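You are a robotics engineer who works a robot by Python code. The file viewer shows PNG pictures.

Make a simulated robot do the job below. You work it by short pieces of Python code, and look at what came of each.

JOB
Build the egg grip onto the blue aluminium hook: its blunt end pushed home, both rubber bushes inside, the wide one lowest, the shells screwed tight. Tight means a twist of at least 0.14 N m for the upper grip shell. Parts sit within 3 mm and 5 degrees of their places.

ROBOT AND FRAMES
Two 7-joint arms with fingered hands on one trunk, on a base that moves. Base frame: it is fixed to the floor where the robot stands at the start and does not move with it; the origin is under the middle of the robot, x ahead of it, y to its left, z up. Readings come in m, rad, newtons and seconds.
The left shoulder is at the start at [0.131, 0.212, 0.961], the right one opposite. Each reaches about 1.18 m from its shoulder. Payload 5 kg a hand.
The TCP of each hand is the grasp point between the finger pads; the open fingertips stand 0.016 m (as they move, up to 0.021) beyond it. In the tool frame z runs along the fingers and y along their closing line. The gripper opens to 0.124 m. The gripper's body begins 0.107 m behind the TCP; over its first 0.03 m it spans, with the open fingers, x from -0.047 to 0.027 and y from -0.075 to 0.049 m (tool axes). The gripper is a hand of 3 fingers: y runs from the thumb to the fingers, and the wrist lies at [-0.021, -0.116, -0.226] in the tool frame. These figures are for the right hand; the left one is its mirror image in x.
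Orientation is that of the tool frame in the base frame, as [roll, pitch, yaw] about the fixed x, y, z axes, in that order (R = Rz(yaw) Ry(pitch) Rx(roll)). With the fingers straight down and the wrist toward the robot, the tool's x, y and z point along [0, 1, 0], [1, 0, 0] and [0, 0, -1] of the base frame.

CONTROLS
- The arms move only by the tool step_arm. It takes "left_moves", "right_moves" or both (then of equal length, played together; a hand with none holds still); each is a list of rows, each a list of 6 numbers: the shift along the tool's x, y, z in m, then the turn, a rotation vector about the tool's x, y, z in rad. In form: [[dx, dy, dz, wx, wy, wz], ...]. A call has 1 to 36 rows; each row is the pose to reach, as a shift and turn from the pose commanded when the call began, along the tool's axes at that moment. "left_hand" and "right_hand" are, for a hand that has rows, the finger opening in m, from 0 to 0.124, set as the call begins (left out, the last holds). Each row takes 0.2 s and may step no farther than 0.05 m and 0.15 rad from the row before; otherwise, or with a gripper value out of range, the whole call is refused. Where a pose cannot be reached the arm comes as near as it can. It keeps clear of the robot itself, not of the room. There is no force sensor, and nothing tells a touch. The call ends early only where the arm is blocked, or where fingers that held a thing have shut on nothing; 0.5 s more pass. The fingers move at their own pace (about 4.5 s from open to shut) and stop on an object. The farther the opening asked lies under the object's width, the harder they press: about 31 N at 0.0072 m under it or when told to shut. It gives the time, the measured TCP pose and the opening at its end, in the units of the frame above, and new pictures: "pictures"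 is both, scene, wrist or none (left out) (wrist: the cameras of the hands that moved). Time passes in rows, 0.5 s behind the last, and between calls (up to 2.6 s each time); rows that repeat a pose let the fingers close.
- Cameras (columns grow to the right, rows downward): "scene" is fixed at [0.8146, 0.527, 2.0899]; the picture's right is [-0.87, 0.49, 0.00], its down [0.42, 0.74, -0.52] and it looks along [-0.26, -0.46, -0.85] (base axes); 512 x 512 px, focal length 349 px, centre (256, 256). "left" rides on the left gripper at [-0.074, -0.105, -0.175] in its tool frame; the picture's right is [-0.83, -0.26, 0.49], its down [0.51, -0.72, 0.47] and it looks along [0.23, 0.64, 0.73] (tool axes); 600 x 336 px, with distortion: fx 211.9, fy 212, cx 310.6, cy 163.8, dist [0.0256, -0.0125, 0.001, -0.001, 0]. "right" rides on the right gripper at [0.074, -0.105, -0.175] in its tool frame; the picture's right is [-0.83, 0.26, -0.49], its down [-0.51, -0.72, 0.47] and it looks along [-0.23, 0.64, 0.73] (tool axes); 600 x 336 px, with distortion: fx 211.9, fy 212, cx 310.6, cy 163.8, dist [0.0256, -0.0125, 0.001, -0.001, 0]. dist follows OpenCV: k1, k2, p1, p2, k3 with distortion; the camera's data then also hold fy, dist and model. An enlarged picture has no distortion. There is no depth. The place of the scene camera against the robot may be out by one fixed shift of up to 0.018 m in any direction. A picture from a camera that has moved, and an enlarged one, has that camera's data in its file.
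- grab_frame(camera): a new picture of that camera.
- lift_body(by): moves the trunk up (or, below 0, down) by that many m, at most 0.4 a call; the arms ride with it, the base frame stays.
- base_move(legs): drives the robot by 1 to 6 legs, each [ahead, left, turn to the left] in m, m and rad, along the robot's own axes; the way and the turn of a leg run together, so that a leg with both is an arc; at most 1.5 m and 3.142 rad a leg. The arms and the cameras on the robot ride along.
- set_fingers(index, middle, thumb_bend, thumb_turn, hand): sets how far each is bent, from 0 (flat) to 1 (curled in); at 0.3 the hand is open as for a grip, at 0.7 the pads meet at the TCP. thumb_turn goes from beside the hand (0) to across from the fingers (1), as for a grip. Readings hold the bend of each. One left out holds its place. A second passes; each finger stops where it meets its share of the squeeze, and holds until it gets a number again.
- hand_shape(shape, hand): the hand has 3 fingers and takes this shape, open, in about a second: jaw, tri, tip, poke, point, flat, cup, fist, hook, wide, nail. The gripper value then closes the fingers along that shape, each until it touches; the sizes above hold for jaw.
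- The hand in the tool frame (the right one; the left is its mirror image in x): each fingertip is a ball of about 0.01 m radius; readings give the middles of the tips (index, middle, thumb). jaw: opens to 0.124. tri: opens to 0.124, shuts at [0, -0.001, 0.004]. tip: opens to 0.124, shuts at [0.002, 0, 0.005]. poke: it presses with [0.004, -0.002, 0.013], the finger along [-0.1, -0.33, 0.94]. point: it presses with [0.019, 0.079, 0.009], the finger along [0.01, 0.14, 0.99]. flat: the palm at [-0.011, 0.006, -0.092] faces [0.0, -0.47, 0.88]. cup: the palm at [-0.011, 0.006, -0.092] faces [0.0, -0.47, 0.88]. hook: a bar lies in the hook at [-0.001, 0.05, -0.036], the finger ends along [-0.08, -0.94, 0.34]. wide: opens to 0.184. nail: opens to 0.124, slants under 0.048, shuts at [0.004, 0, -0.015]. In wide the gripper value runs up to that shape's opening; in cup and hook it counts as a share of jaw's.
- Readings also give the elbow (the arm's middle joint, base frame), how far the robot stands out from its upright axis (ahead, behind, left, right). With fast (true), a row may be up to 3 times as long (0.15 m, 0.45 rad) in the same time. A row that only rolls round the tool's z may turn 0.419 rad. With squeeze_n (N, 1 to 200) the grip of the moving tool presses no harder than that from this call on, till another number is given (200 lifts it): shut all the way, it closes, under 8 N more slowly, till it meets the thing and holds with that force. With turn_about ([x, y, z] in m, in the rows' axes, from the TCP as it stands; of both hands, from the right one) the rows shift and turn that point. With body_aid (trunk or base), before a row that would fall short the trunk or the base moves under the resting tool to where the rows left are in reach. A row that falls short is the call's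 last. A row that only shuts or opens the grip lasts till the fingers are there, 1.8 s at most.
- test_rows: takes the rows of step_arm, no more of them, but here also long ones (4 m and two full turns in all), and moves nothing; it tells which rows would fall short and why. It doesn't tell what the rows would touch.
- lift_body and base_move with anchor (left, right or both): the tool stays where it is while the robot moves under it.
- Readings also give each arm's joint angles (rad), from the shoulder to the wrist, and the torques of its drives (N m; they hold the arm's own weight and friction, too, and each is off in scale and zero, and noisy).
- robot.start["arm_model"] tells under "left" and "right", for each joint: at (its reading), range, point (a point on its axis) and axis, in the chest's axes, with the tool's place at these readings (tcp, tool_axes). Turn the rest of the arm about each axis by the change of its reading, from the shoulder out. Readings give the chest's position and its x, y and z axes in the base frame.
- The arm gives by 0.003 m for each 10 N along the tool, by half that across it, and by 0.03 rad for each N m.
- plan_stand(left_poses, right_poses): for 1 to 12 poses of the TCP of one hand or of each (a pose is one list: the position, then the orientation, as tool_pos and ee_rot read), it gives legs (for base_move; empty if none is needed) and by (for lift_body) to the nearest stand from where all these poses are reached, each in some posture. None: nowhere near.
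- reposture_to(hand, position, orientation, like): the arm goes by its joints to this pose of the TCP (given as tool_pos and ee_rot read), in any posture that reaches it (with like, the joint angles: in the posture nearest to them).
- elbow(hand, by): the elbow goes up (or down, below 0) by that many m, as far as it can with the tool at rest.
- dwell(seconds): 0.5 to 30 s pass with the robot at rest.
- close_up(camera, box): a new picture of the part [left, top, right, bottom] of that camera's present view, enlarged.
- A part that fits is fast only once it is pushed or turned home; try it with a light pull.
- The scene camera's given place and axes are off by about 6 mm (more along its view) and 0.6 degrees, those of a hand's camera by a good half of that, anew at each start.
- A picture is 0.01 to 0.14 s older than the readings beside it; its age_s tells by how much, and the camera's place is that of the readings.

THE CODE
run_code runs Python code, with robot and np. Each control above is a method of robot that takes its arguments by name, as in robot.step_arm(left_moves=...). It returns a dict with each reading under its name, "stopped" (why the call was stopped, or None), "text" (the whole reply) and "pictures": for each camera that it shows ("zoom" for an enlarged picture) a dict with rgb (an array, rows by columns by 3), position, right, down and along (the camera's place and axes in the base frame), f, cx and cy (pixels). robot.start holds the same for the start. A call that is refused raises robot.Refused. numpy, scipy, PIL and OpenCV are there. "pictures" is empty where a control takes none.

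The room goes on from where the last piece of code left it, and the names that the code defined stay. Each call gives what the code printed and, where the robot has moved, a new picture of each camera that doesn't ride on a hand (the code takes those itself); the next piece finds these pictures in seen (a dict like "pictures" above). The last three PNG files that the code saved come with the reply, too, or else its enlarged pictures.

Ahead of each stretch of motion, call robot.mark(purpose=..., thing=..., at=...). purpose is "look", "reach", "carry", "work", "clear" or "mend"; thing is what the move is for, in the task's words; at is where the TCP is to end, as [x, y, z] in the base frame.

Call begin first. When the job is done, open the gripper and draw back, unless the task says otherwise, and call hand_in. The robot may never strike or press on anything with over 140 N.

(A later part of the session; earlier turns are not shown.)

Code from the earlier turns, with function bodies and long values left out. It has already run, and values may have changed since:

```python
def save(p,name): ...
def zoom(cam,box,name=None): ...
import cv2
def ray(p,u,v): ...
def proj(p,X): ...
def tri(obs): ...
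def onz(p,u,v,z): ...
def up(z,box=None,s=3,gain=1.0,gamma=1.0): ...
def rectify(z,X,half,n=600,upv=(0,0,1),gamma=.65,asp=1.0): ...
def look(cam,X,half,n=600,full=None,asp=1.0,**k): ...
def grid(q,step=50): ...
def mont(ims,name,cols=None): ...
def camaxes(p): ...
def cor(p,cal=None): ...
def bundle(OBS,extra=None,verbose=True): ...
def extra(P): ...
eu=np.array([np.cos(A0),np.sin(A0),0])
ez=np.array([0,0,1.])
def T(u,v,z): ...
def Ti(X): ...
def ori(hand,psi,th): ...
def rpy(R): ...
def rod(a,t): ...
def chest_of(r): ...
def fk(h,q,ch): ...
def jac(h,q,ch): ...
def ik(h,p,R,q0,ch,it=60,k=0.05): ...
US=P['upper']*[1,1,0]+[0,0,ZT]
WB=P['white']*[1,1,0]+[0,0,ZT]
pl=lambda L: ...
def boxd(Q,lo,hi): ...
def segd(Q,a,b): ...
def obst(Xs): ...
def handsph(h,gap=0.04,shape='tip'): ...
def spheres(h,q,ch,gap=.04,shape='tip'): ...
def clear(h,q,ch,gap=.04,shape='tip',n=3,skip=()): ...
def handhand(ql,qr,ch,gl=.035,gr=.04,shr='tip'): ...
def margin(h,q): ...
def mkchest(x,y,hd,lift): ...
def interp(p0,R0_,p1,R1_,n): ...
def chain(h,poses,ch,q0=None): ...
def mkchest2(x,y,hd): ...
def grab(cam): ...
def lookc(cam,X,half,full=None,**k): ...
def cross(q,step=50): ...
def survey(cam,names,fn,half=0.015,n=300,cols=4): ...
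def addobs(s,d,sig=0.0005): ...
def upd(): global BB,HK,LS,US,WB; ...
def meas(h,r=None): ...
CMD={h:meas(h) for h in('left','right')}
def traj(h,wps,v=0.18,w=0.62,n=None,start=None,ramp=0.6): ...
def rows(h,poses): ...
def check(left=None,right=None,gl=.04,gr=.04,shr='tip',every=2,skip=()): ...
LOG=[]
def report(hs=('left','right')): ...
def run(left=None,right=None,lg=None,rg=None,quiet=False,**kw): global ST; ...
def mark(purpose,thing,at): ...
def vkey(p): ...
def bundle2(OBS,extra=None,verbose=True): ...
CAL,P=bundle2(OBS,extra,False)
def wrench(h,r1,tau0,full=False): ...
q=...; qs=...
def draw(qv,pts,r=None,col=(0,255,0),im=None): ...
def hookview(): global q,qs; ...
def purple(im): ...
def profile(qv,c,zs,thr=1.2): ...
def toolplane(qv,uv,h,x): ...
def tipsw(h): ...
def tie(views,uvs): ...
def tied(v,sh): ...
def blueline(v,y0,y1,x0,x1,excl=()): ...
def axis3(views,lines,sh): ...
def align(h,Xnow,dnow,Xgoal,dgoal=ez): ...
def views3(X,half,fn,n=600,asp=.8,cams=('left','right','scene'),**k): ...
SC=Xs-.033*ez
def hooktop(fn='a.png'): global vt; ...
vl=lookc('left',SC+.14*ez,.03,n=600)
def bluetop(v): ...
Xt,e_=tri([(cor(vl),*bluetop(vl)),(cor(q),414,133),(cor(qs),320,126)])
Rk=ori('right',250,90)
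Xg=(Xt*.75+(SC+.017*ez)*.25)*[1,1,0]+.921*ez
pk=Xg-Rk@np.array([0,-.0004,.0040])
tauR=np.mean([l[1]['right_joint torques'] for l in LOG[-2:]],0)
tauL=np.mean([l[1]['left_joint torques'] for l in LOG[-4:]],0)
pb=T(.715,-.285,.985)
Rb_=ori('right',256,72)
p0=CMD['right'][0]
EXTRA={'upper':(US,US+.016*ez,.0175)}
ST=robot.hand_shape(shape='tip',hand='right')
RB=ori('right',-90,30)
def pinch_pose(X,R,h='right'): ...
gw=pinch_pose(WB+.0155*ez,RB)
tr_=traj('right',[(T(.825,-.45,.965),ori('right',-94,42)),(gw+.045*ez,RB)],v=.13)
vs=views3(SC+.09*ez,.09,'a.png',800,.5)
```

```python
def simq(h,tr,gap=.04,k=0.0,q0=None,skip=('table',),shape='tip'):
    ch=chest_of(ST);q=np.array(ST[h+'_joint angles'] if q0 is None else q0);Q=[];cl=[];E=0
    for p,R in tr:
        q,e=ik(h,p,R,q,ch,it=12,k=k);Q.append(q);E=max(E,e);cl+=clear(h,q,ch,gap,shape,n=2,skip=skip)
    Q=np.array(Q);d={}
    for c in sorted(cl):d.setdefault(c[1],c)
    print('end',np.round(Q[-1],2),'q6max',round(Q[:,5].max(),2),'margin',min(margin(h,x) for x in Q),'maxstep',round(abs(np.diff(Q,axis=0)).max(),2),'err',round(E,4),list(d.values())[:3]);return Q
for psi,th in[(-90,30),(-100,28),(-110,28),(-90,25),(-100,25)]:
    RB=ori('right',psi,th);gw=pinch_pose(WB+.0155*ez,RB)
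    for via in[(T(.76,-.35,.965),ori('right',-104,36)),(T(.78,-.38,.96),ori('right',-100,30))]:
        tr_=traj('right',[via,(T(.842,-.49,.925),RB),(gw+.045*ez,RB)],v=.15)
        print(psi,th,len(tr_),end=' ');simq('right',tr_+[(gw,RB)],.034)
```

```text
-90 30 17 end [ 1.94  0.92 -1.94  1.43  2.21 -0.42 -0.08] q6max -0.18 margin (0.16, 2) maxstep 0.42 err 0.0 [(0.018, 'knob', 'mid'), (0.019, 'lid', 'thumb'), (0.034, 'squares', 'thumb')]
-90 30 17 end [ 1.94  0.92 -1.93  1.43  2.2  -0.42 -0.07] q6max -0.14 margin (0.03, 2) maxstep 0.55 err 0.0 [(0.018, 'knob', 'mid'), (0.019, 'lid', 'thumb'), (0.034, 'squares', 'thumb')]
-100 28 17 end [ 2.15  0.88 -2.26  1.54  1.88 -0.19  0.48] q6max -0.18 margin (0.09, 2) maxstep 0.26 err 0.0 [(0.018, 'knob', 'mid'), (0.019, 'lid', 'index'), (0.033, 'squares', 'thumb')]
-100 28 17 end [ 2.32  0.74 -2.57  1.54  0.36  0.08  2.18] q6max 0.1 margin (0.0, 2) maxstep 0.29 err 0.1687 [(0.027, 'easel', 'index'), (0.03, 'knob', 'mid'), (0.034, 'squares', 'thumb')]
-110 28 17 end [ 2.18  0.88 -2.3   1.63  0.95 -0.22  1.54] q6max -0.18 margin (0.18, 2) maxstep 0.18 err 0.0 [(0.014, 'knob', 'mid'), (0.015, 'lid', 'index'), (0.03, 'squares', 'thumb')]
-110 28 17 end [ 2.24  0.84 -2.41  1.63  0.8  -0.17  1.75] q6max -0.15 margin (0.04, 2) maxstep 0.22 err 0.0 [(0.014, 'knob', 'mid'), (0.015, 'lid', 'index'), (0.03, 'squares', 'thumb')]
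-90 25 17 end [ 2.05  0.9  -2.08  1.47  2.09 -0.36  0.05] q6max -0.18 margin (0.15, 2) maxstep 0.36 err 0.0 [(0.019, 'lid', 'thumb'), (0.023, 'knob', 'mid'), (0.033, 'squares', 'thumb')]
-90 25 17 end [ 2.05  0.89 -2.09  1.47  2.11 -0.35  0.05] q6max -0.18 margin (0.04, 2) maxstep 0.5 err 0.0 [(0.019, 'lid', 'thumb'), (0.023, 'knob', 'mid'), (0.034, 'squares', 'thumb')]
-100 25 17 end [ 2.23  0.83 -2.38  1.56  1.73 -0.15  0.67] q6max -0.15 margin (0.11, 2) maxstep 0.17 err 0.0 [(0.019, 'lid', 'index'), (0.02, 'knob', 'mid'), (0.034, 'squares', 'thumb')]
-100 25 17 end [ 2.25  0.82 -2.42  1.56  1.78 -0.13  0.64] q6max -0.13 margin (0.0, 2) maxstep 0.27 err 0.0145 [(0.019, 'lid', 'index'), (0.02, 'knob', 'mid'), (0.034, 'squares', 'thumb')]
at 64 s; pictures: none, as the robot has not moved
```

```python
print(ST['right_elbow'])
RB=ori('right',-92,30);gw=pinch_pose(WB+.0155*ez,RB)
for via in[[(T(.73,-.30,.985),ori('right',-100,40))],[(T(.735,-.31,1.0),ori('right',-92,32))],[(T(.75,-.33,1.01),ori('right',-90,30)),(T(.81,-.43,.99),ori('right',-88,30))],[(T(.76,-.35,.975),ori('right',-88,40))]]:
    for k in(0,.02):
        tr_=traj('right',via+[(T(.842,-.49,.93),RB),(gw+.045*ez,RB)],v=.16)
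        print(k,len(tr_),end=' ');Q=simq('right',tr_+[(gw,RB)],.034,k=k);print('   elbow',fk('right',Q[-1],chest_of(ST))[2][3])
# compare model with the last real move
Q=simq('right',interp(*LOG[-2][0]['right'],*LOG[-1][0]['right'],9),q0=LOG[-2][1]['right_joint angles']);print(ST['right_joint angles'])
```

```text
[0.4204, -0.6664, 1.1132]
0 18 end [ 1.97  0.92 -1.98  1.45  2.18 -0.38 -0.01] q6max -0.17 margin (0.08, 2) maxstep 0.42 err 0.0 [(0.018, 'knob', 'mid'), (0.019, 'lid', 'thumb'), (0.038, 'squares', 'thumb')]
   elbow [ 0.5351 -0.6133  1.2054]
0.02 18 end [ 1.65  0.95 -1.49  1.45  1.8  -0.57  0.18] q6max -0.18 margin (0.28, 3) maxstep 0.19 err 0.0 [(0.018, 'knob', 'mid'), (0.019, 'lid', 'thumb'), (0.038, 'squares', 'thumb')]
   elbow [ 0.5054 -0.6215  1.1281]
0 19 end [ 2.25  0.78 -2.47  1.45  0.    0.25  2.4 ] q6max 0.27 margin (0.0, 2) maxstep 0.28 err 0.1583 [(0.018, 'knob', 'mid'), (0.019, 'lid', 'thumb'), (0.038, 'squares', 'thumb')]
   elbow [ 0.5758 -0.5725  1.2877]
0.02 19 end [ 1.68  0.95 -1.54  1.45  1.83 -0.55  0.17] q6max -0.18 margin (0.3, 3) maxstep 0.19 err 0.0 [(0.018, 'knob', 'mid'), (0.019, 'lid', 'thumb'), (0.038, 'squares', 'thumb')]
   elbow [ 0.5081 -0.6217  1.1361]
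0 19 end [ 2.22  0.8  -2.41  1.45 -0.16  0.26  2.54] q6max 0.27 margin (0.0, 2) maxstep 0.34 err 0.1774 [(0.018, 'knob', 'mid'), (0.019, 'lid', 'thumb'), (0.038, 'squares', 'thumb')]
   elbow [ 0.5701 -0.5798  1.2777]
0.02 19 end [ 1.69  0.95 -1.55  1.45  1.83 -0.54  0.16] q6max -0.18 margin (0.3, 3) maxstep 0.2 err 0.0 [(0.018, 'knob', 'mid'), (0.019, 'lid', 'thumb'), (0.038, 'squares', 'thumb')]
   elbow [ 0.5085 -0.6217  1.1372]
0 17 end [ 2.23  0.79 -2.43  1.45 -0.1   0.26  2.49] q6max 0.27 margin (0.0, 2) maxstep 0.26 err 0.0882 [(0.018, 'knob', 'mid'), (0.019, 'lid', 'thumb'), (0.038, 'squares', 'thumb')]
   elbow [ 0.5721 -0.5773  1.2813]
0.02 17 end [ 2.24  0.78 -2.46  1.45 -0.03  0.25  2.43] q6max 0.27 margin (0.0, 2) maxstep 0.27 err 0.1015 [(0.018, 'knob', 'mid'), (0.019, 'lid', 'thumb'), (0.038, 'squares', 'thumb')]
   elbow [ 0.5747 -0.5738  1.286 ]
end [ 1.49  1.13 -1.45  2.19  0.12 -0.17  2.45] q6max -0.12 margin (0.32, 3) maxstep 0.12 err 0.0 [(0.015, 'hook', 'thumb'), (0.021, 'squares', 'palm')]
[1.442, 1.124, -1.395, 2.189, 0.204, -0.166, 2.353]
at 64 s; pictures: none, as the robot has not moved
```

```python
ST=robot.elbow(hand='right',by=-0.12);report(['right']);print(ST['right_elbow'])
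tr_=traj('right',[(T(.745,-.325,.985),ori('right',-99,42)),(T(.842,-.49,.93),RB),(gw+.04*ez,RB)],v=.16,n=19)
Q=simq('right',tr_+[(gw,RB)],.034,k=0.002)
gaps=np.maximum(.034,.119-.0275*.2*np.arange(len(Q)))
cl=sorted([clear('right',q_,chest_of(ST),g_,n=1,skip=('table',))[0] for q_,g_ in zip(Q,gaps)]);print(cl[:4])
t=robot.test_rows(right_moves=rows('right',tr_))['text'];print(t)
if Q[:,5].max()<-.15 and cl[0][0]>.012 and 'every row is in reach' in t:
    run(right=tr_,rg=0.033)
    sb=survey('right',['white','black','easel','screw2','rk4','screw1','upper','rk2'],'a.png')
    v=[lookc(c,WB+.03*ez,.06,n=600,asp=.9) for c in('left','right','scene')];mont([draw(x,tipsw('right')+[P['white']]) for x in v],'b.png')
```

```text
t 65.7 stopped None chest [0.2037, -0.0396, 1.2513]
right T [ 0.7143 -0.2845  0.9851] err mm [-0.7  0.5  0.1] rot [ 0.0023 -0.0004  0.003 ] gap 0.1165 bend [0.31, 0.93, 0.33, 0.97]
   tips [[-0.0002, 0.0688, 0.0037], [-0.0128, -0.0047, -0.0563], [-0.0004, -0.0722, 0.0026]] 
   q [0.916, 0.977, -0.749, 2.19, 1.052, -0.386, 1.342] tau [22.19, 17.89, 17.68, 6.89, 0.15, 2.04, 0.21]
[0.3704, -0.6365, 0.991]
end [ 1.28  0.87 -0.91  1.45  1.5  -0.83  0.21] q6max -0.4 margin (0.31, 3) maxstep 0.1 err 0.0 [(0.018, 'knob', 'mid'), (0.019, 'lid', 'thumb'), (0.037, 'squares', 'thumb')]
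[(0.018, 'knob', 'mid'), (0.037, 'squares', 'thumb'), (0.037, 'squares', 'thumb'), (0.037, 'squares', 'thumb')]
every row is in reach
right fingertips at the last pose, as now bent (base frame): [[1.039, -0.268, 0.857], [0.978, -0.326, 0.903], [0.902, -0.303, 0.859]]
t 70.1 stopped None chest [0.2034, -0.0408, 1.2518]
left T [ 0.7108 -0.2073  0.8207] err mm [-0.7 -0.4 -0.7] rot [-0.0021  0.0011 -0.0012] gap 0.032 bend [0.6, 1.0, 0.61, 1.0]
   tips [[-0.0019, 0.0253, 0.0042], [0.0133, -0.0018, -0.0709], [-0.0008, -0.0237, 0.0033]] 
   q [0.922, 0.955, -0.974, 2.145, 0.588, -0.543, 1.452] tau [26.6, 14.54, 21.1, 11.52, -0.09, 1.21, -0.43]
right T [ 0.8558 -0.5428  0.8616] err mm [1.  1.6 0.6] rot [ 0.0032 -0.005  -0.0028] gap 0.0319 bend [0.58, 0.93, 0.59, 1.0]
   tips [[0.0009, 0.0259, 0.0051], [-0.0128, -0.0047, -0.0563], [-0.0007, -0.0283, 0.0044]] 
   q [1.311, 0.883, -0.887, 1.494, 1.494, -0.869, 0.253] tau [33.05, 15.58, 19.37, 5.9, 0.7, 1.49, 0.19]
at 70 s; pictures: scene, a.png, b.png
```

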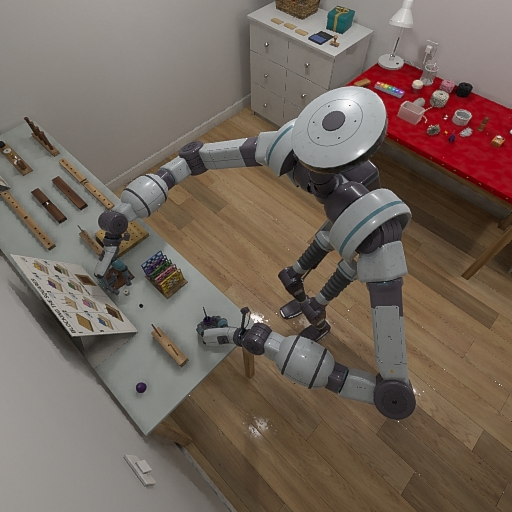

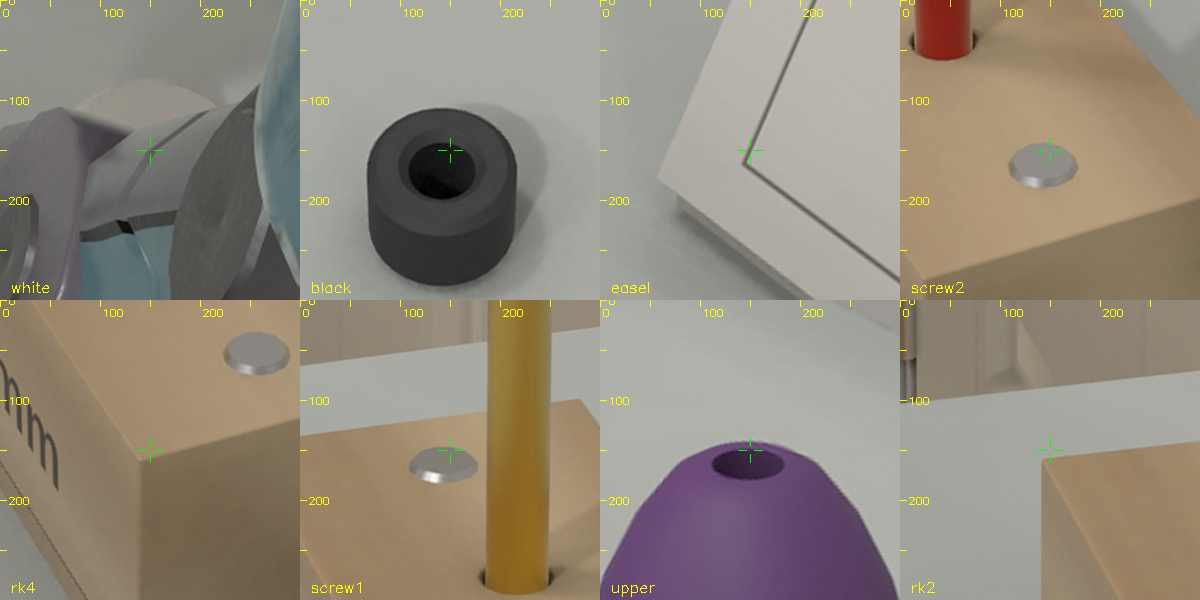

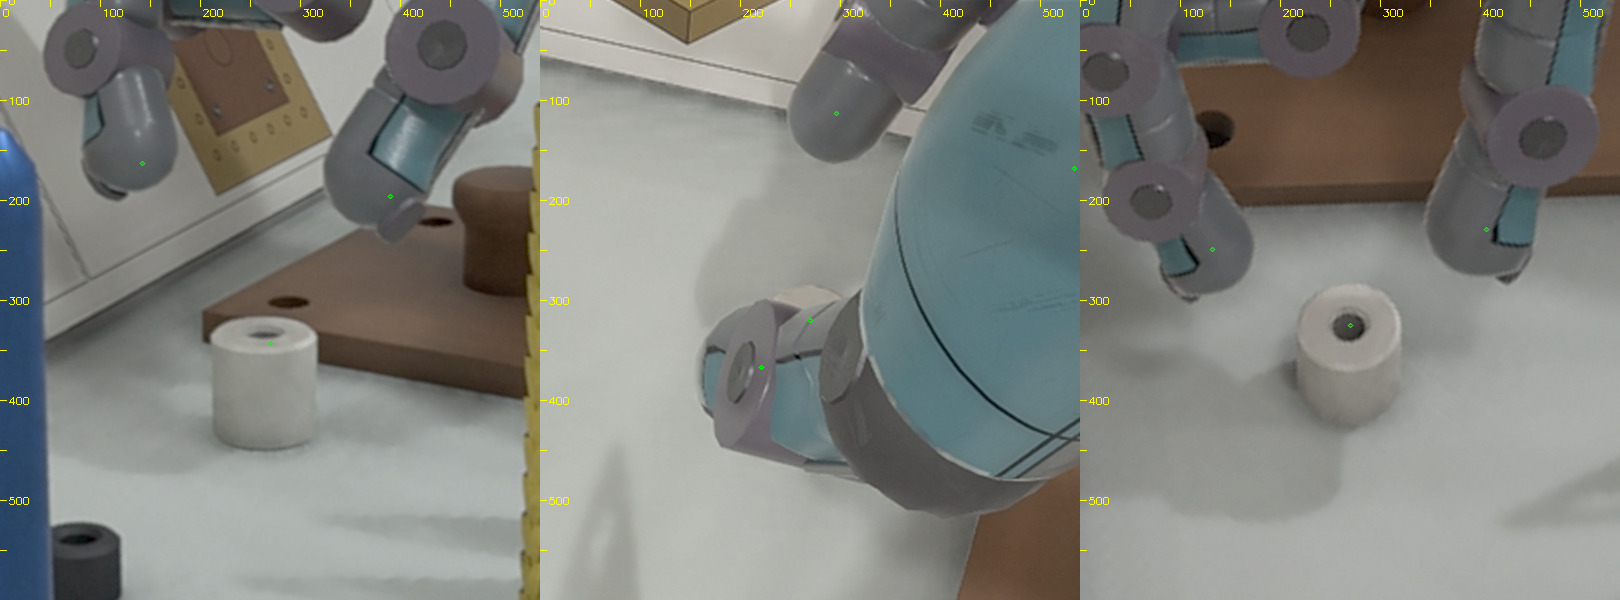

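```python
vv=[v[0],v[2]]
Xw,sh,e_=tie(vv,[(265,331),(269,324)]);print(Ti(Xw),e_)
ti,e1=tri([(tied(x,sh),*uv) for x,uv in zip(vv,[(131,144),(126,246)])]);tt,e2=tri([(tied(x,sh),*uv) for x,uv in zip(vv,[(378,176),(399,223)])])
print(Ti(ti-Xw),e1,Ti(tt-Xw),e2)
mid=(ti+tt)/2+RB[:,1]*.0007
dl=Xw-.0058*ez-mid;print(Ti(dl))
gw=CMD['right'][0]+dl
run(right=traj('right',[(gw+.015*ez,RB),(gw,RB)],n=5))
v=[lookc(c,WB+.02*ez,.04,n=500,asp=1.1) for c in('left','right','scene')];mont([grid(x) for x in v],'b.png')
```

```text
[ 0.8547 -0.5406  0.8259] [0.0001 0.0001]
[0.0284 0.0021 0.0361] [0.0002 0.0002] [-0.0254  0.002   0.0356] [0.0003 0.0003]
[-0.0022 -0.002  -0.0416]
t 71.3 stopped None chest [0.2034, -0.0409, 1.2518]
left T [ 0.7107 -0.2073  0.8206] err mm [-0.8 -0.4 -0.8] rot [-0.0021  0.0011 -0.0012] gap 0.032 bend [0.6, 1.0, 0.61, 1.0]
   tips [[-0.0019, 0.0253, 0.0042], [0.0133, -0.0018, -0.0709], [-0.0008, -0.0237, 0.0033]] 
   q [0.922, 0.955, -0.974, 2.145, 0.588, -0.543, 1.452] tau [25.57, 15.62, 22.36, 11.08, -0.05, 1.09, -0.43]
right T [ 0.8513 -0.5465  0.8204] err mm [-1.3 -0.1  1. ] rot [ 0.0032 -0.005  -0.0048] gap 0.0319 bend [0.58, 0.93, 0.59, 1.0]
   tips [[0.0009, 0.0259, 0.0051], [-0.0128, -0.0047, -0.0563], [-0.0007, -0.0283, 0.0044]] 
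   q [1.26, 0.866, -0.883, 1.456, 1.497, -0.829, 0.197] tau [32.5, 17.15, 19.76, 5.8, 0.67, 1.48, 0.28]
at 71 s; pictures: scene, b.png
```

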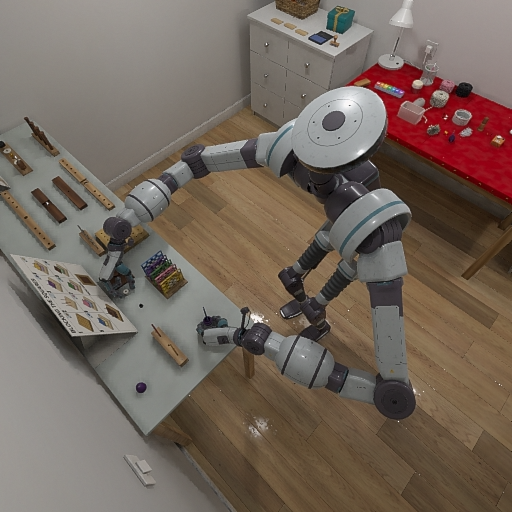

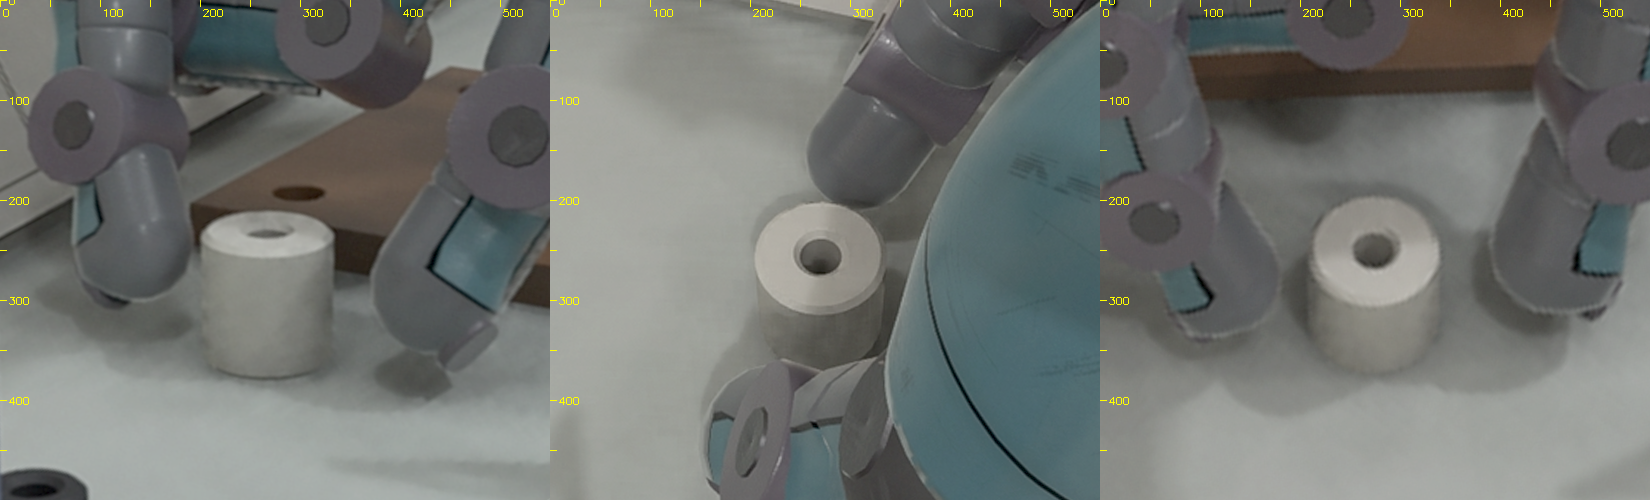

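```python
gw=gw+T(.0006,0,0)
run(right=[(gw,RB)]*3,rg=0.0,squeeze_n=7)
v=[lookc(c,WB+.02*ez,.04,n=400,asp=1.1) for c in('left','right','scene')];mont([grid(x) for x in v],'a.png')
if 0.015<ST['right_finger_gap']<0.0215:
    HT=T(.7095,-.2105,.9558)
    pa=pinch_pose(HT+(.007+.0155)*ez,RB)
    mark('carry','wide rubber bush',pinch_pose(SC+.044*ez,RB))
    tr_=traj('right',[(gw+.025*ez,RB),(T(.845,-.515,.91),RB),(T(.795,-.40,.985),RB),(T(.725,-.25,.995),RB),(pa,RB)],v=.17)
    EXTRA.pop('hook');Q=simq('right',tr_,.02,k=.003);print(handhand(np.array(ST['left_joint angles']),Q[-1],chest_of(ST),.03,.02))
    run(right=tr_)
    vb=views3(HT+.012*ez,.03,'b.png',asp=.9)
```

```text
t 73.2 stopped None chest [0.2033, -0.0409, 1.2518]
left T [ 0.7107 -0.2074  0.8209] err mm [-0.8 -0.5 -0.5] rot [-0.0021  0.0011 -0.0012] gap 0.0315 bend [0.6, 1.0, 0.61, 1.0]
   tips [[-0.0019, 0.0253, 0.0042], [0.0133, -0.0018, -0.0709], [0.0, -0.0235, 0.0025]] 
   q [0.922, 0.955, -0.974, 2.145, 0.588, -0.545, 1.452] tau [26.03, 15.48, 21.85, 10.07, -0.02, 0.97, -0.33]
right T [ 0.8528 -0.546   0.8192] err mm [-0.4  0.4 -0.2] rot [ 0.0032 -0.005  -0.0048] gap 0.0157 bend [0.65, 0.99, 0.64, 1.0]
   tips [[0.0023, 0.016, 0.0052], [-0.0127, -0.0048, -0.0671], [0.0001, -0.0205, 0.004]] 
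   q [1.262, 0.864, -0.883, 1.452, 1.496, -0.829, 0.197] tau [32.48, 16.49, 19.98, 6.17, 0.74, 1.34, 0.33]
end [ 1.37  0.76 -1.    2.27  0.87 -1.19  1.25] q6max -0.84 margin (0.24, 3) maxstep 0.09 err 0.0 [(0.019, 'knob', 'mid'), (0.019, 'lid', 'thumb'), (0.038, 'squares', 'thumb')]
(0.079, 'palm', 'index')
t 77.1 stopped None chest [0.2042, -0.0398, 1.2521]
left T [ 0.7107 -0.2074  0.8209] err mm [-0.8 -0.5 -0.5] rot [-0.0021  0.0011 -0.0012] gap 0.0314 bend [0.6, 1.0, 0.61, 1.0]
   tips [[-0.0019, 0.0253, 0.0042], [0.0133, -0.0018, -0.0709], [-0.0002, -0.0243, 0.0041]] 
   q [0.923, 0.955, -0.972, 2.147, 0.59, -0.546, 1.452] tau [25.73, 14.96, 20.85, 10.59, -0.05, 1.12, -0.5]
right T [ 0.7094 -0.2118  0.9826] err mm [-0.5  0.7  0.8] rot [-0.0004  0.0049  0.0028] gap 0.0153 bend [0.65, 1.0, 0.64, 1.0]
   tips [[0.0023, 0.016, 0.0052], [-0.0129, -0.0039, -0.0707], [0.0012, -0.019, 0.0024]] 
   q [1.379, 0.768, -1.005, 2.271, 0.885, -1.19, 1.253] tau [27.64, 7.9, 17.05, 4.51, -0.12, 1.62, 0.24]
at 77 s; pictures: scene, a.png, b.png
```

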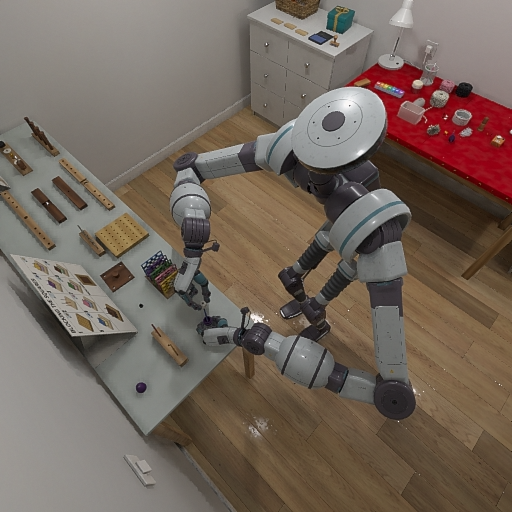

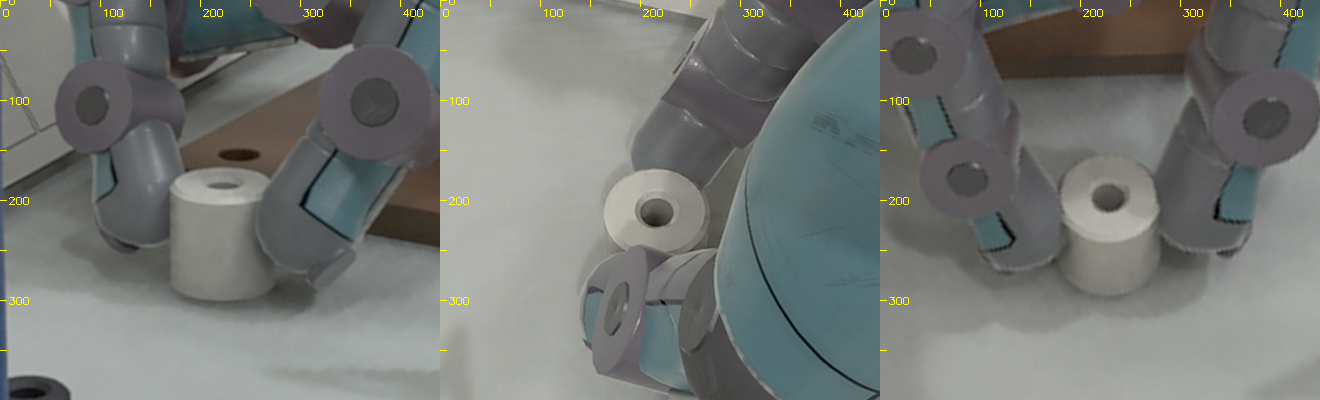

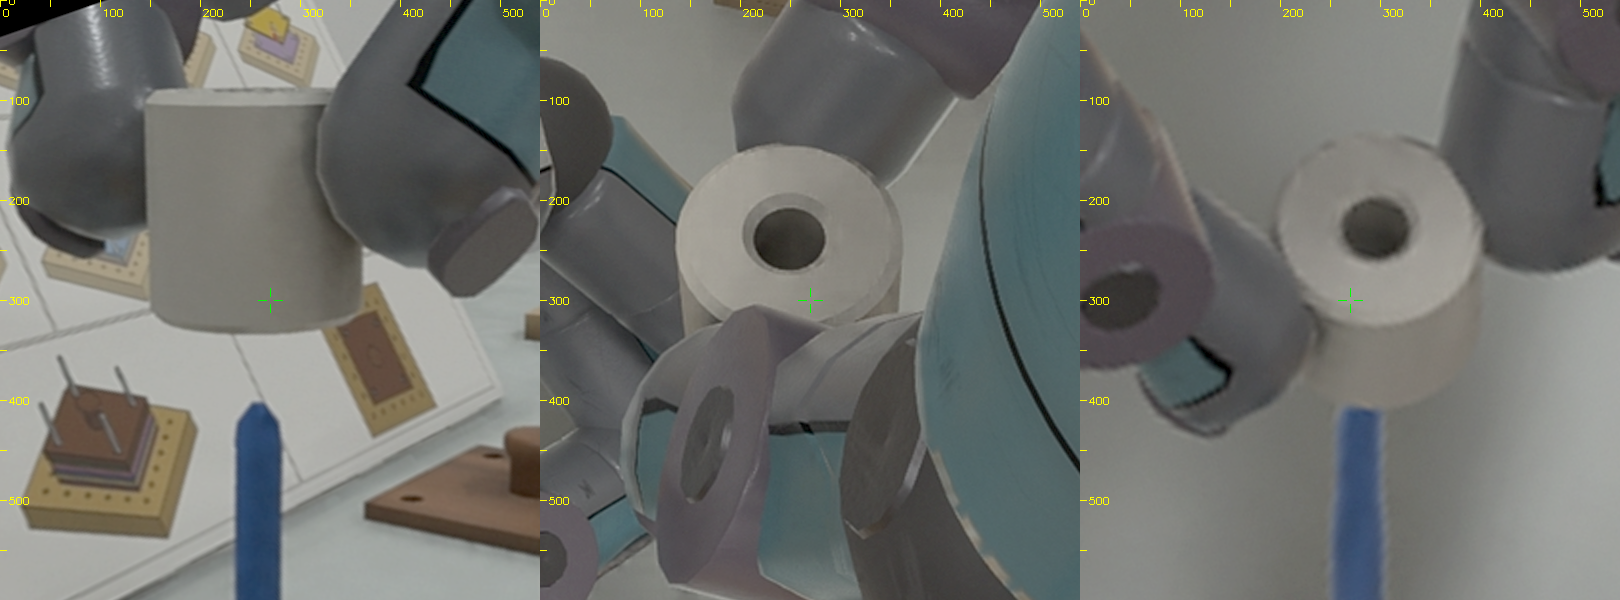

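```python
vv=[vb[0],vb[2]]
HT,sh,e_=tie([vb[0],vs[2]],[(258,404),(204,280)]);print('hook top',Ti(HT),e_,proj(tied(vb[2],sh),HT))
at=axis3(vv,[np.polyfit([430,590],[258,258.5],1),np.polyfit([420,590],[279.5,277.5],1)],sh);print('axis',Ti(at(HT[2])[0]),Ti(at(.9)[0]))
bt,e1=tri([(tied(x,sh),*uv) for x,uv in zip(vv,[(252,89),(298,226)])]);print('bush top',Ti(bt-HT),e1)
atb=axis3(vv,[np.polyfit([100,315],[252,256],1),np.polyfit([226,312],[298.5,300.5],1)],sh);print('bush axis',Ti(atb(bt[2])[0]-HT),Ti(atb(bt[2]-.021)[0]-HT))
bb,e1=tri([(tied(x,sh),*uv) for x,uv in zip(vv,[(256,320),(300.5,319)])]);print('bush bottom',Ti(bb-HT),e1)
def circ(c,r,d=ez,n=60):
    a=np.cross(d,eu);a/=np.linalg.norm(a);b=np.cross(d,a);t=np.linspace(0,2*np.pi,n);return c+r*(np.outer(np.cos(t),a)+np.outer(np.sin(t),b))
def overlay(v,sh,curves):
    im=grid(v)
    for cu in curves:
        for uv in proj(tied(v,sh),cu):cv2.circle(im,(int(round(uv[0])),int(round(uv[1]))),0,(0,255,0),1)
    return im
db=(bt-bb)/np.linalg.norm(bt-bb)
mont([overlay(x,sh,[circ(bt-.001*db,.0103,db),circ(bt-.001*db,.0033,db),circ(bb+.001*db,.0103,db),circ(HT,.0005)]) for x in vv],'a.png')
vs=views3(SC+.09*ez,.1,'b.png',800,.5)
```

```text
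hook top [ 0.7095 -0.2091  0.9576] [0.0006 0.0006] [278.0336 348.9249]
axis [ 0.7094 -0.2089  0.9576] [ 0.7097 -0.2092  0.9   ]
bush top [-0.0011  0.0022  0.0315] [0.0003 0.0003]
bush axis [-0.0011  0.0026  0.0315] [-0.0013  0.0025  0.0105]
bush bottom [-0.0014  0.002   0.0092] [0.0003 0.0003]
at 77 s; pictures: a.png, b.png
```

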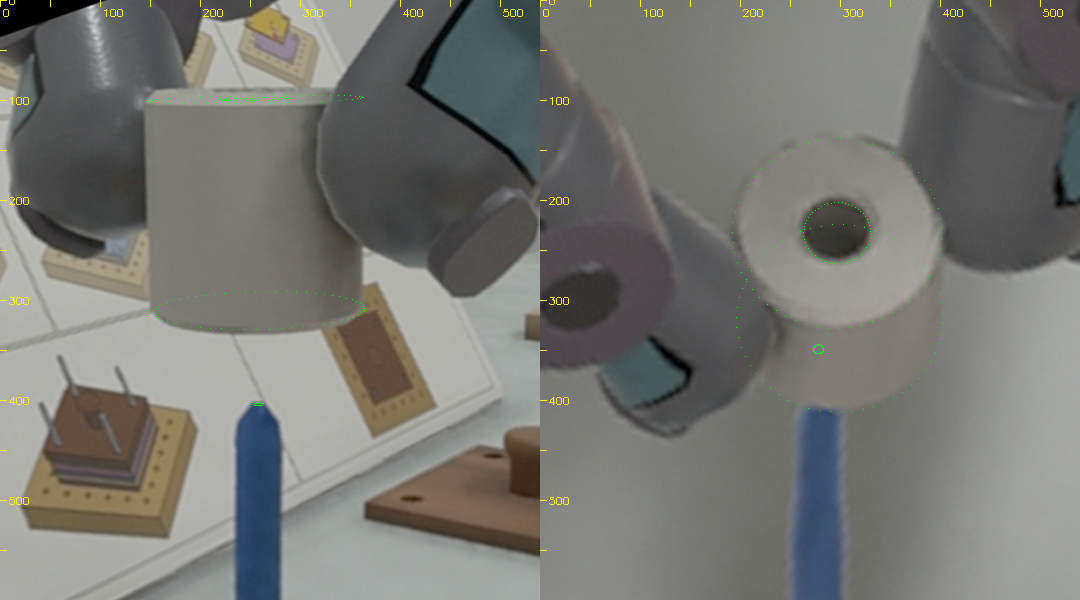

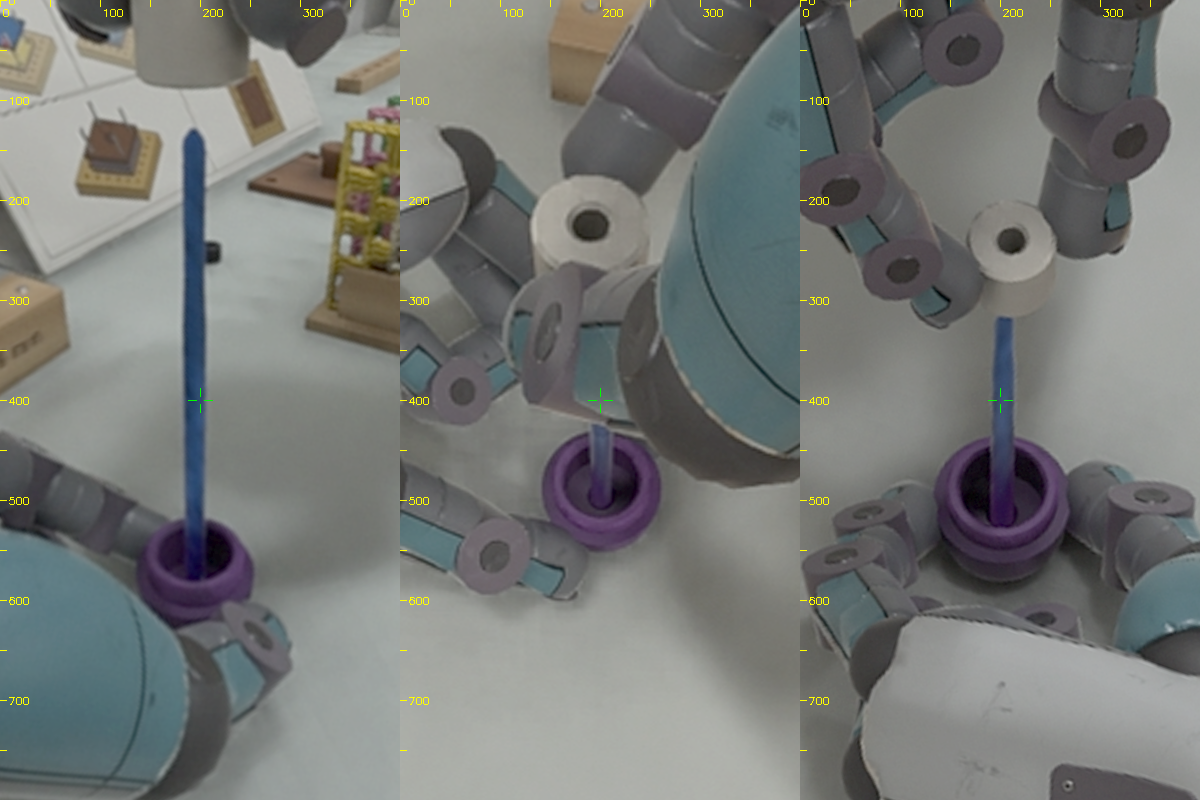

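```python
HTs=(vs_old:=None)
HTray=ray(tied(vb[2],sh),*proj(tied(vb[2],sh),HT)); shS=sh['scene'].copy(); HT0=HT.copy()
pa=CMD['right'][0]+T(.00125,-.0022,-.007)
run(right=traj('right',[(pa,RB)],n=3))
vb=views3(HT+.008*ez,.025,'b.png',n=750,asp=.8,cams=('left','scene'))
print([proj(tied(x,sh),HT) for x in vb])
```

```text
t 77.9 stopped None chest [0.2042, -0.0398, 1.2521]
left T [ 0.7107 -0.2074  0.8209] err mm [-0.8 -0.5 -0.5] rot [-0.0021  0.0011 -0.0012] gap 0.0314 bend [0.6, 1.0, 0.61, 1.0]
   tips [[-0.0019, 0.0253, 0.0042], [0.0133, -0.0018, -0.0709], [-0.0002, -0.0243, 0.0041]] 
   q [0.923, 0.955, -0.972, 2.147, 0.59, -0.546, 1.452] tau [26.22, 15.69, 20.6, 11.11, -0.02, 0.93, -0.53]
right T [ 0.7112 -0.2145  0.9753] err mm [0.  0.2 0.5] rot [0.0006 0.0048 0.0058] gap 0.0153 bend [0.65, 1.0, 0.64, 1.0]
   tips [[0.0023, 0.016, 0.0052], [-0.0129, -0.0039, -0.0707], [0.0012, -0.019, 0.0024]] 
   q [1.367, 0.77, -1.009, 2.262, 0.878, -1.176, 1.244] tau [26.97, 8.03, 17.32, 5.06, -0.16, 1.51, 0.26]
[array([292.8781, 494.848 ]), array([303.8476, 417.8127])]
at 78 s; pictures: scene, b.png
```

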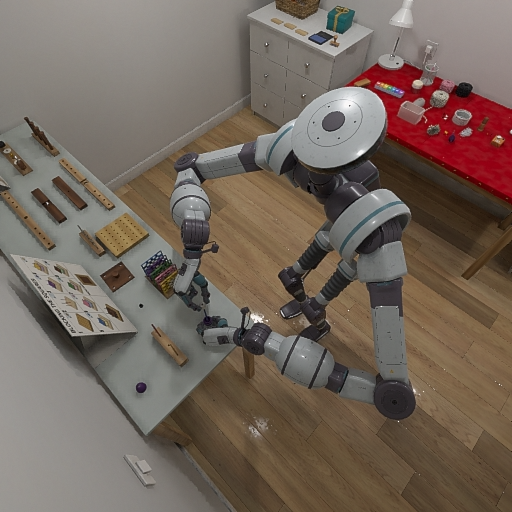

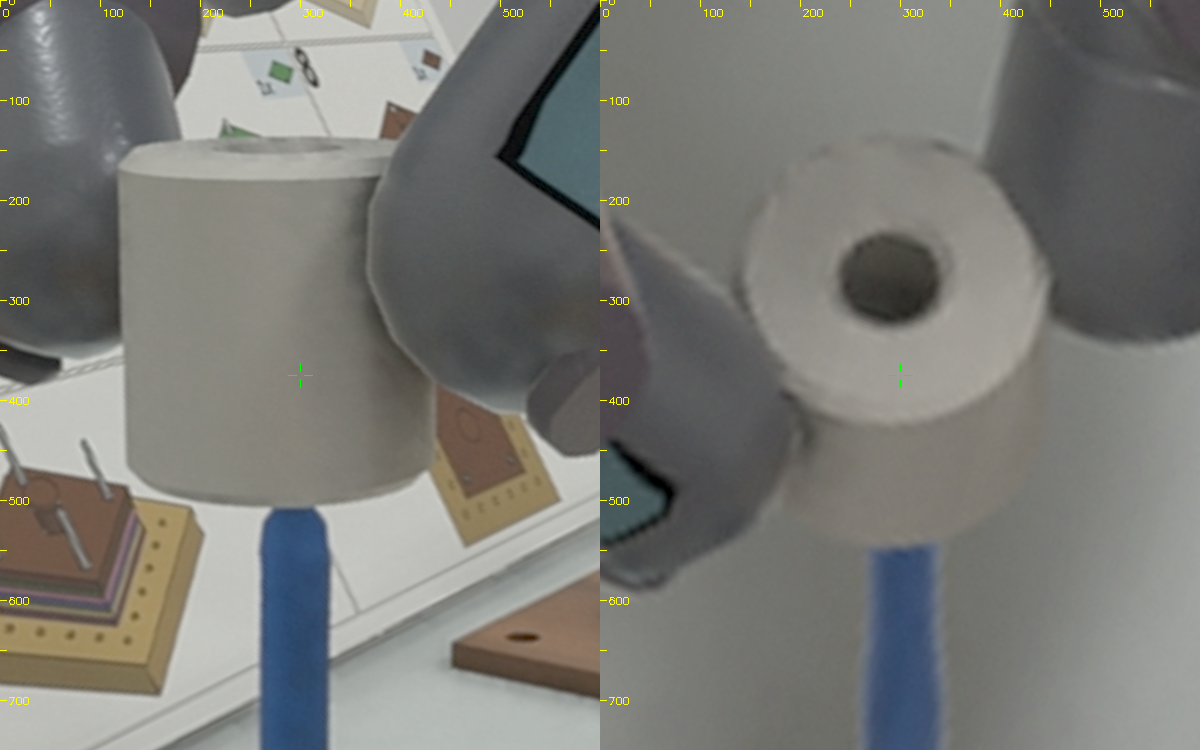

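```python
def lateral(views,px):
    A=np.array([Ti(v['right'])[:2] for v in views]);b=np.array([p_*np.linalg.norm(HT-v['position'])/v['f'] for v,p_ in zip(views,px)])
    x=np.linalg.lstsq(A,b,rcond=None)[0];return T(x[0],x[1],0)
d=lateral(vb,[-14,-6]);print(Ti(d))
tauR=np.mean([l[1]['right_joint torques'] for l in LOG[-2:]],0);tauL=np.mean([l[1]['left_joint torques'] for l in LOG[-4:]],0)
pa=CMD['right'][0]-d
run(right=[(pa-z*ez,RB) for z in(.0005,.002,.005,.009,.014,.02,.026)])
print(wrench('right',ST,tauR))
vb=views3(HT-.015*ez,.035,'b.png',n=700,asp=.7)
print([proj(tied(x,sh),HT) for x in (vb[0],vb[2])])
```

```text
[0.0007 0.0006 0.    ]
t 79.8 stopped None chest [0.2042, -0.0398, 1.2521]
left T [ 0.7107 -0.2073  0.8209] err mm [-0.8 -0.4 -0.5] rot [-0.0021  0.0011 -0.0012] gap 0.0314 bend [0.6, 1.0, 0.61, 1.0]
   tips [[-0.0019, 0.0253, 0.0042], [0.0133, -0.0018, -0.0709], [-0.0002, -0.0243, 0.0041]] 
   q [0.923, 0.955, -0.972, 2.147, 0.59, -0.546, 1.452] tau [25.43, 13.65, 21.87, 9.91, -0.03, 1.01, -0.39]
right T [ 0.7095 -0.216   0.948 ] err mm [-0.9 -0.7 -0.8] rot [0.0007 0.0074 0.0023] gap 0.0153 bend [0.65, 1.0, 0.64, 1.0]
   tips [[0.0023, 0.016, 0.0052], [-0.0129, -0.0039, -0.0707], [0.0012, -0.019, 0.0024]] 
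   q [1.325, 0.775, -1.023, 2.251, 0.836, -1.141, 1.232] tau [27.2, 7.98, 16.97, 5.73, -0.3, 1.48, 0.23]
(array([-0.4603, -0.534 ,  0.3852]), array([0.9527, 0.8827, 0.9783]))
[array([238.7553, 206.021 ]), array([246.3037, 282.0964])]
at 80 s; pictures: scene, b.png
```

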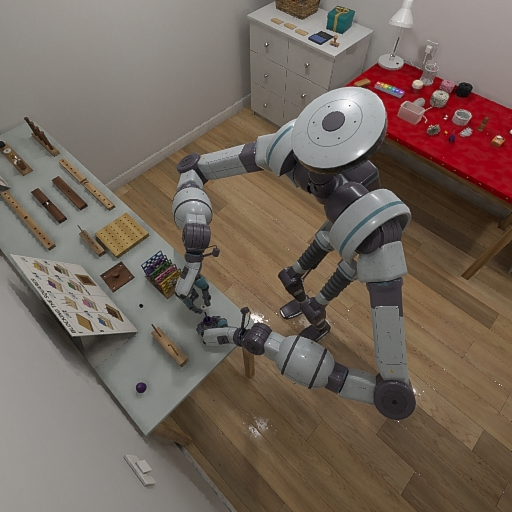

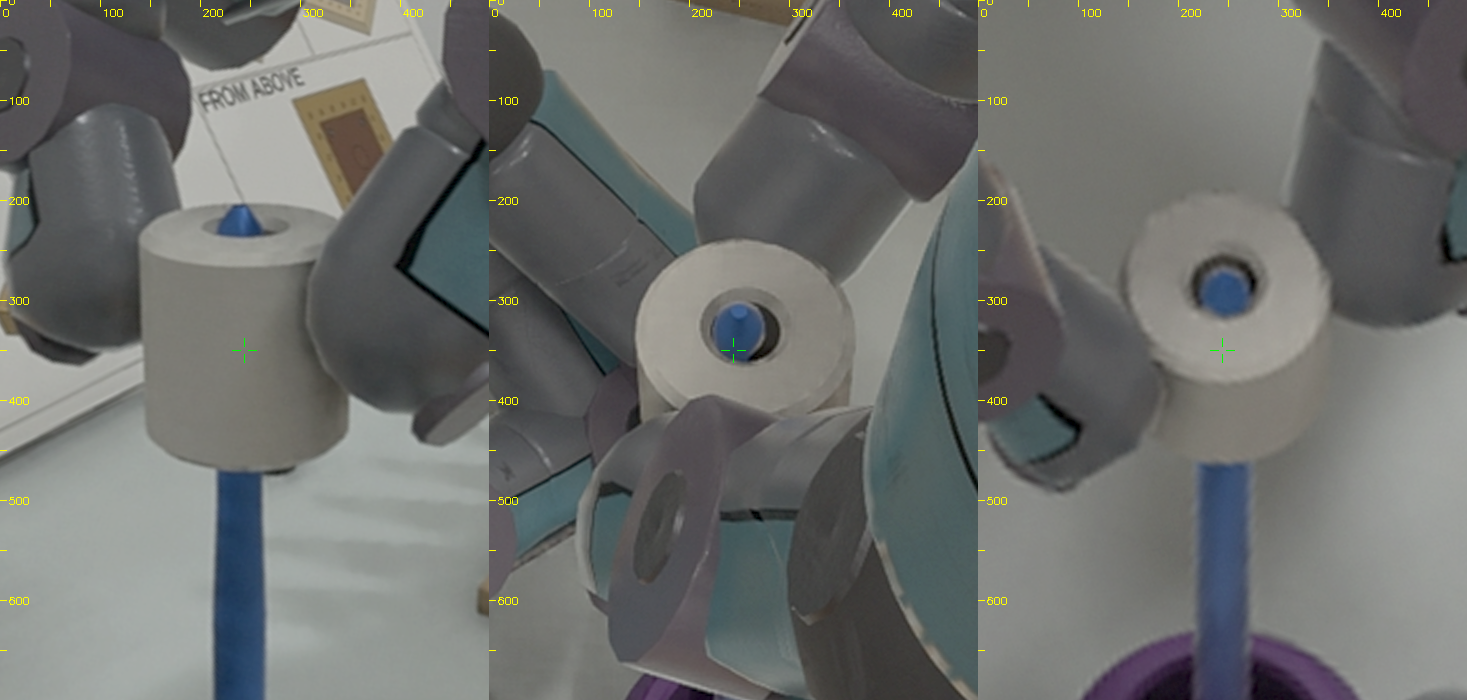

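```python
p0=CMD['right'][0]+T(.0001,.0006,0)
tr_=traj('right',[(p0-.01*ez,RB),(p0+T(.0003,-.0003,-.1005),RB)],v=.06)
Q=simq('right',tr_,.02,k=.003);print(handhand(np.array(ST['left_joint angles']),Q[-1],chest_of(ST),.03,.02))
run(right=tr_)
print(wrench('right',ST,tauR),wrench('left',ST,tauL))
vb=views3(SC+.04*ez,.035,'b.png',n=700,asp=.7);vs=views3(SC+.09*ez,.1,'a.png',700,.6)
```

```text
end [ 1.18  0.77 -1.09  2.17  0.68 -0.99  1.2 ] q6max -0.99 margin (0.26, 3) maxstep 0.02 err 0.0 [(0.085, 'squares', 'palm'), (0.106, 'rack', 'mid'), (0.117, 'red', 'mid')]
(-0.008, 'index', 'index')
t 82.4 stopped None chest [0.2042, -0.0398, 1.2522]
left T [ 0.7108 -0.2073  0.8208] err mm [-0.7 -0.4 -0.6] rot [-0.0021  0.0011 -0.0012] gap 0.0314 bend [0.6, 1.0, 0.61, 1.0]
   tips [[-0.0019, 0.0253, 0.0042], [0.0133, -0.0018, -0.0709], [-0.0002, -0.0243, 0.0041]] 
   q [0.923, 0.955, -0.974, 2.147, 0.59, -0.545, 1.452] tau [26.96, 15.57, 20.18, 11.15, 0.03, 0.91, -0.59]
right T [ 0.7106 -0.2151  0.8481] err mm [-0.2 -0.  -0.2] rot [0.0016 0.0057 0.0043] gap 0.0153 bend [0.65, 1.0, 0.64, 1.0]
   tips [[0.0023, 0.016, 0.0052], [-0.0129, -0.0039, -0.0707], [0.0012, -0.019, 0.0024]] 
   q [1.194, 0.773, -1.093, 2.164, 0.693, -0.99, 1.194] tau [25.95, 9.34, 16.89, 6.51, -0.17, 1.63, 0.22]
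(array([-1.7629, -0.5868,  1.2911]), array([1.0327, 0.916 , 1.0407])) (array([-0.9737,  0.2291, -0.4278]), array([0.9628, 1.947 , 1.0781]))
at 82 s; pictures: scene, b.png, a.png
```

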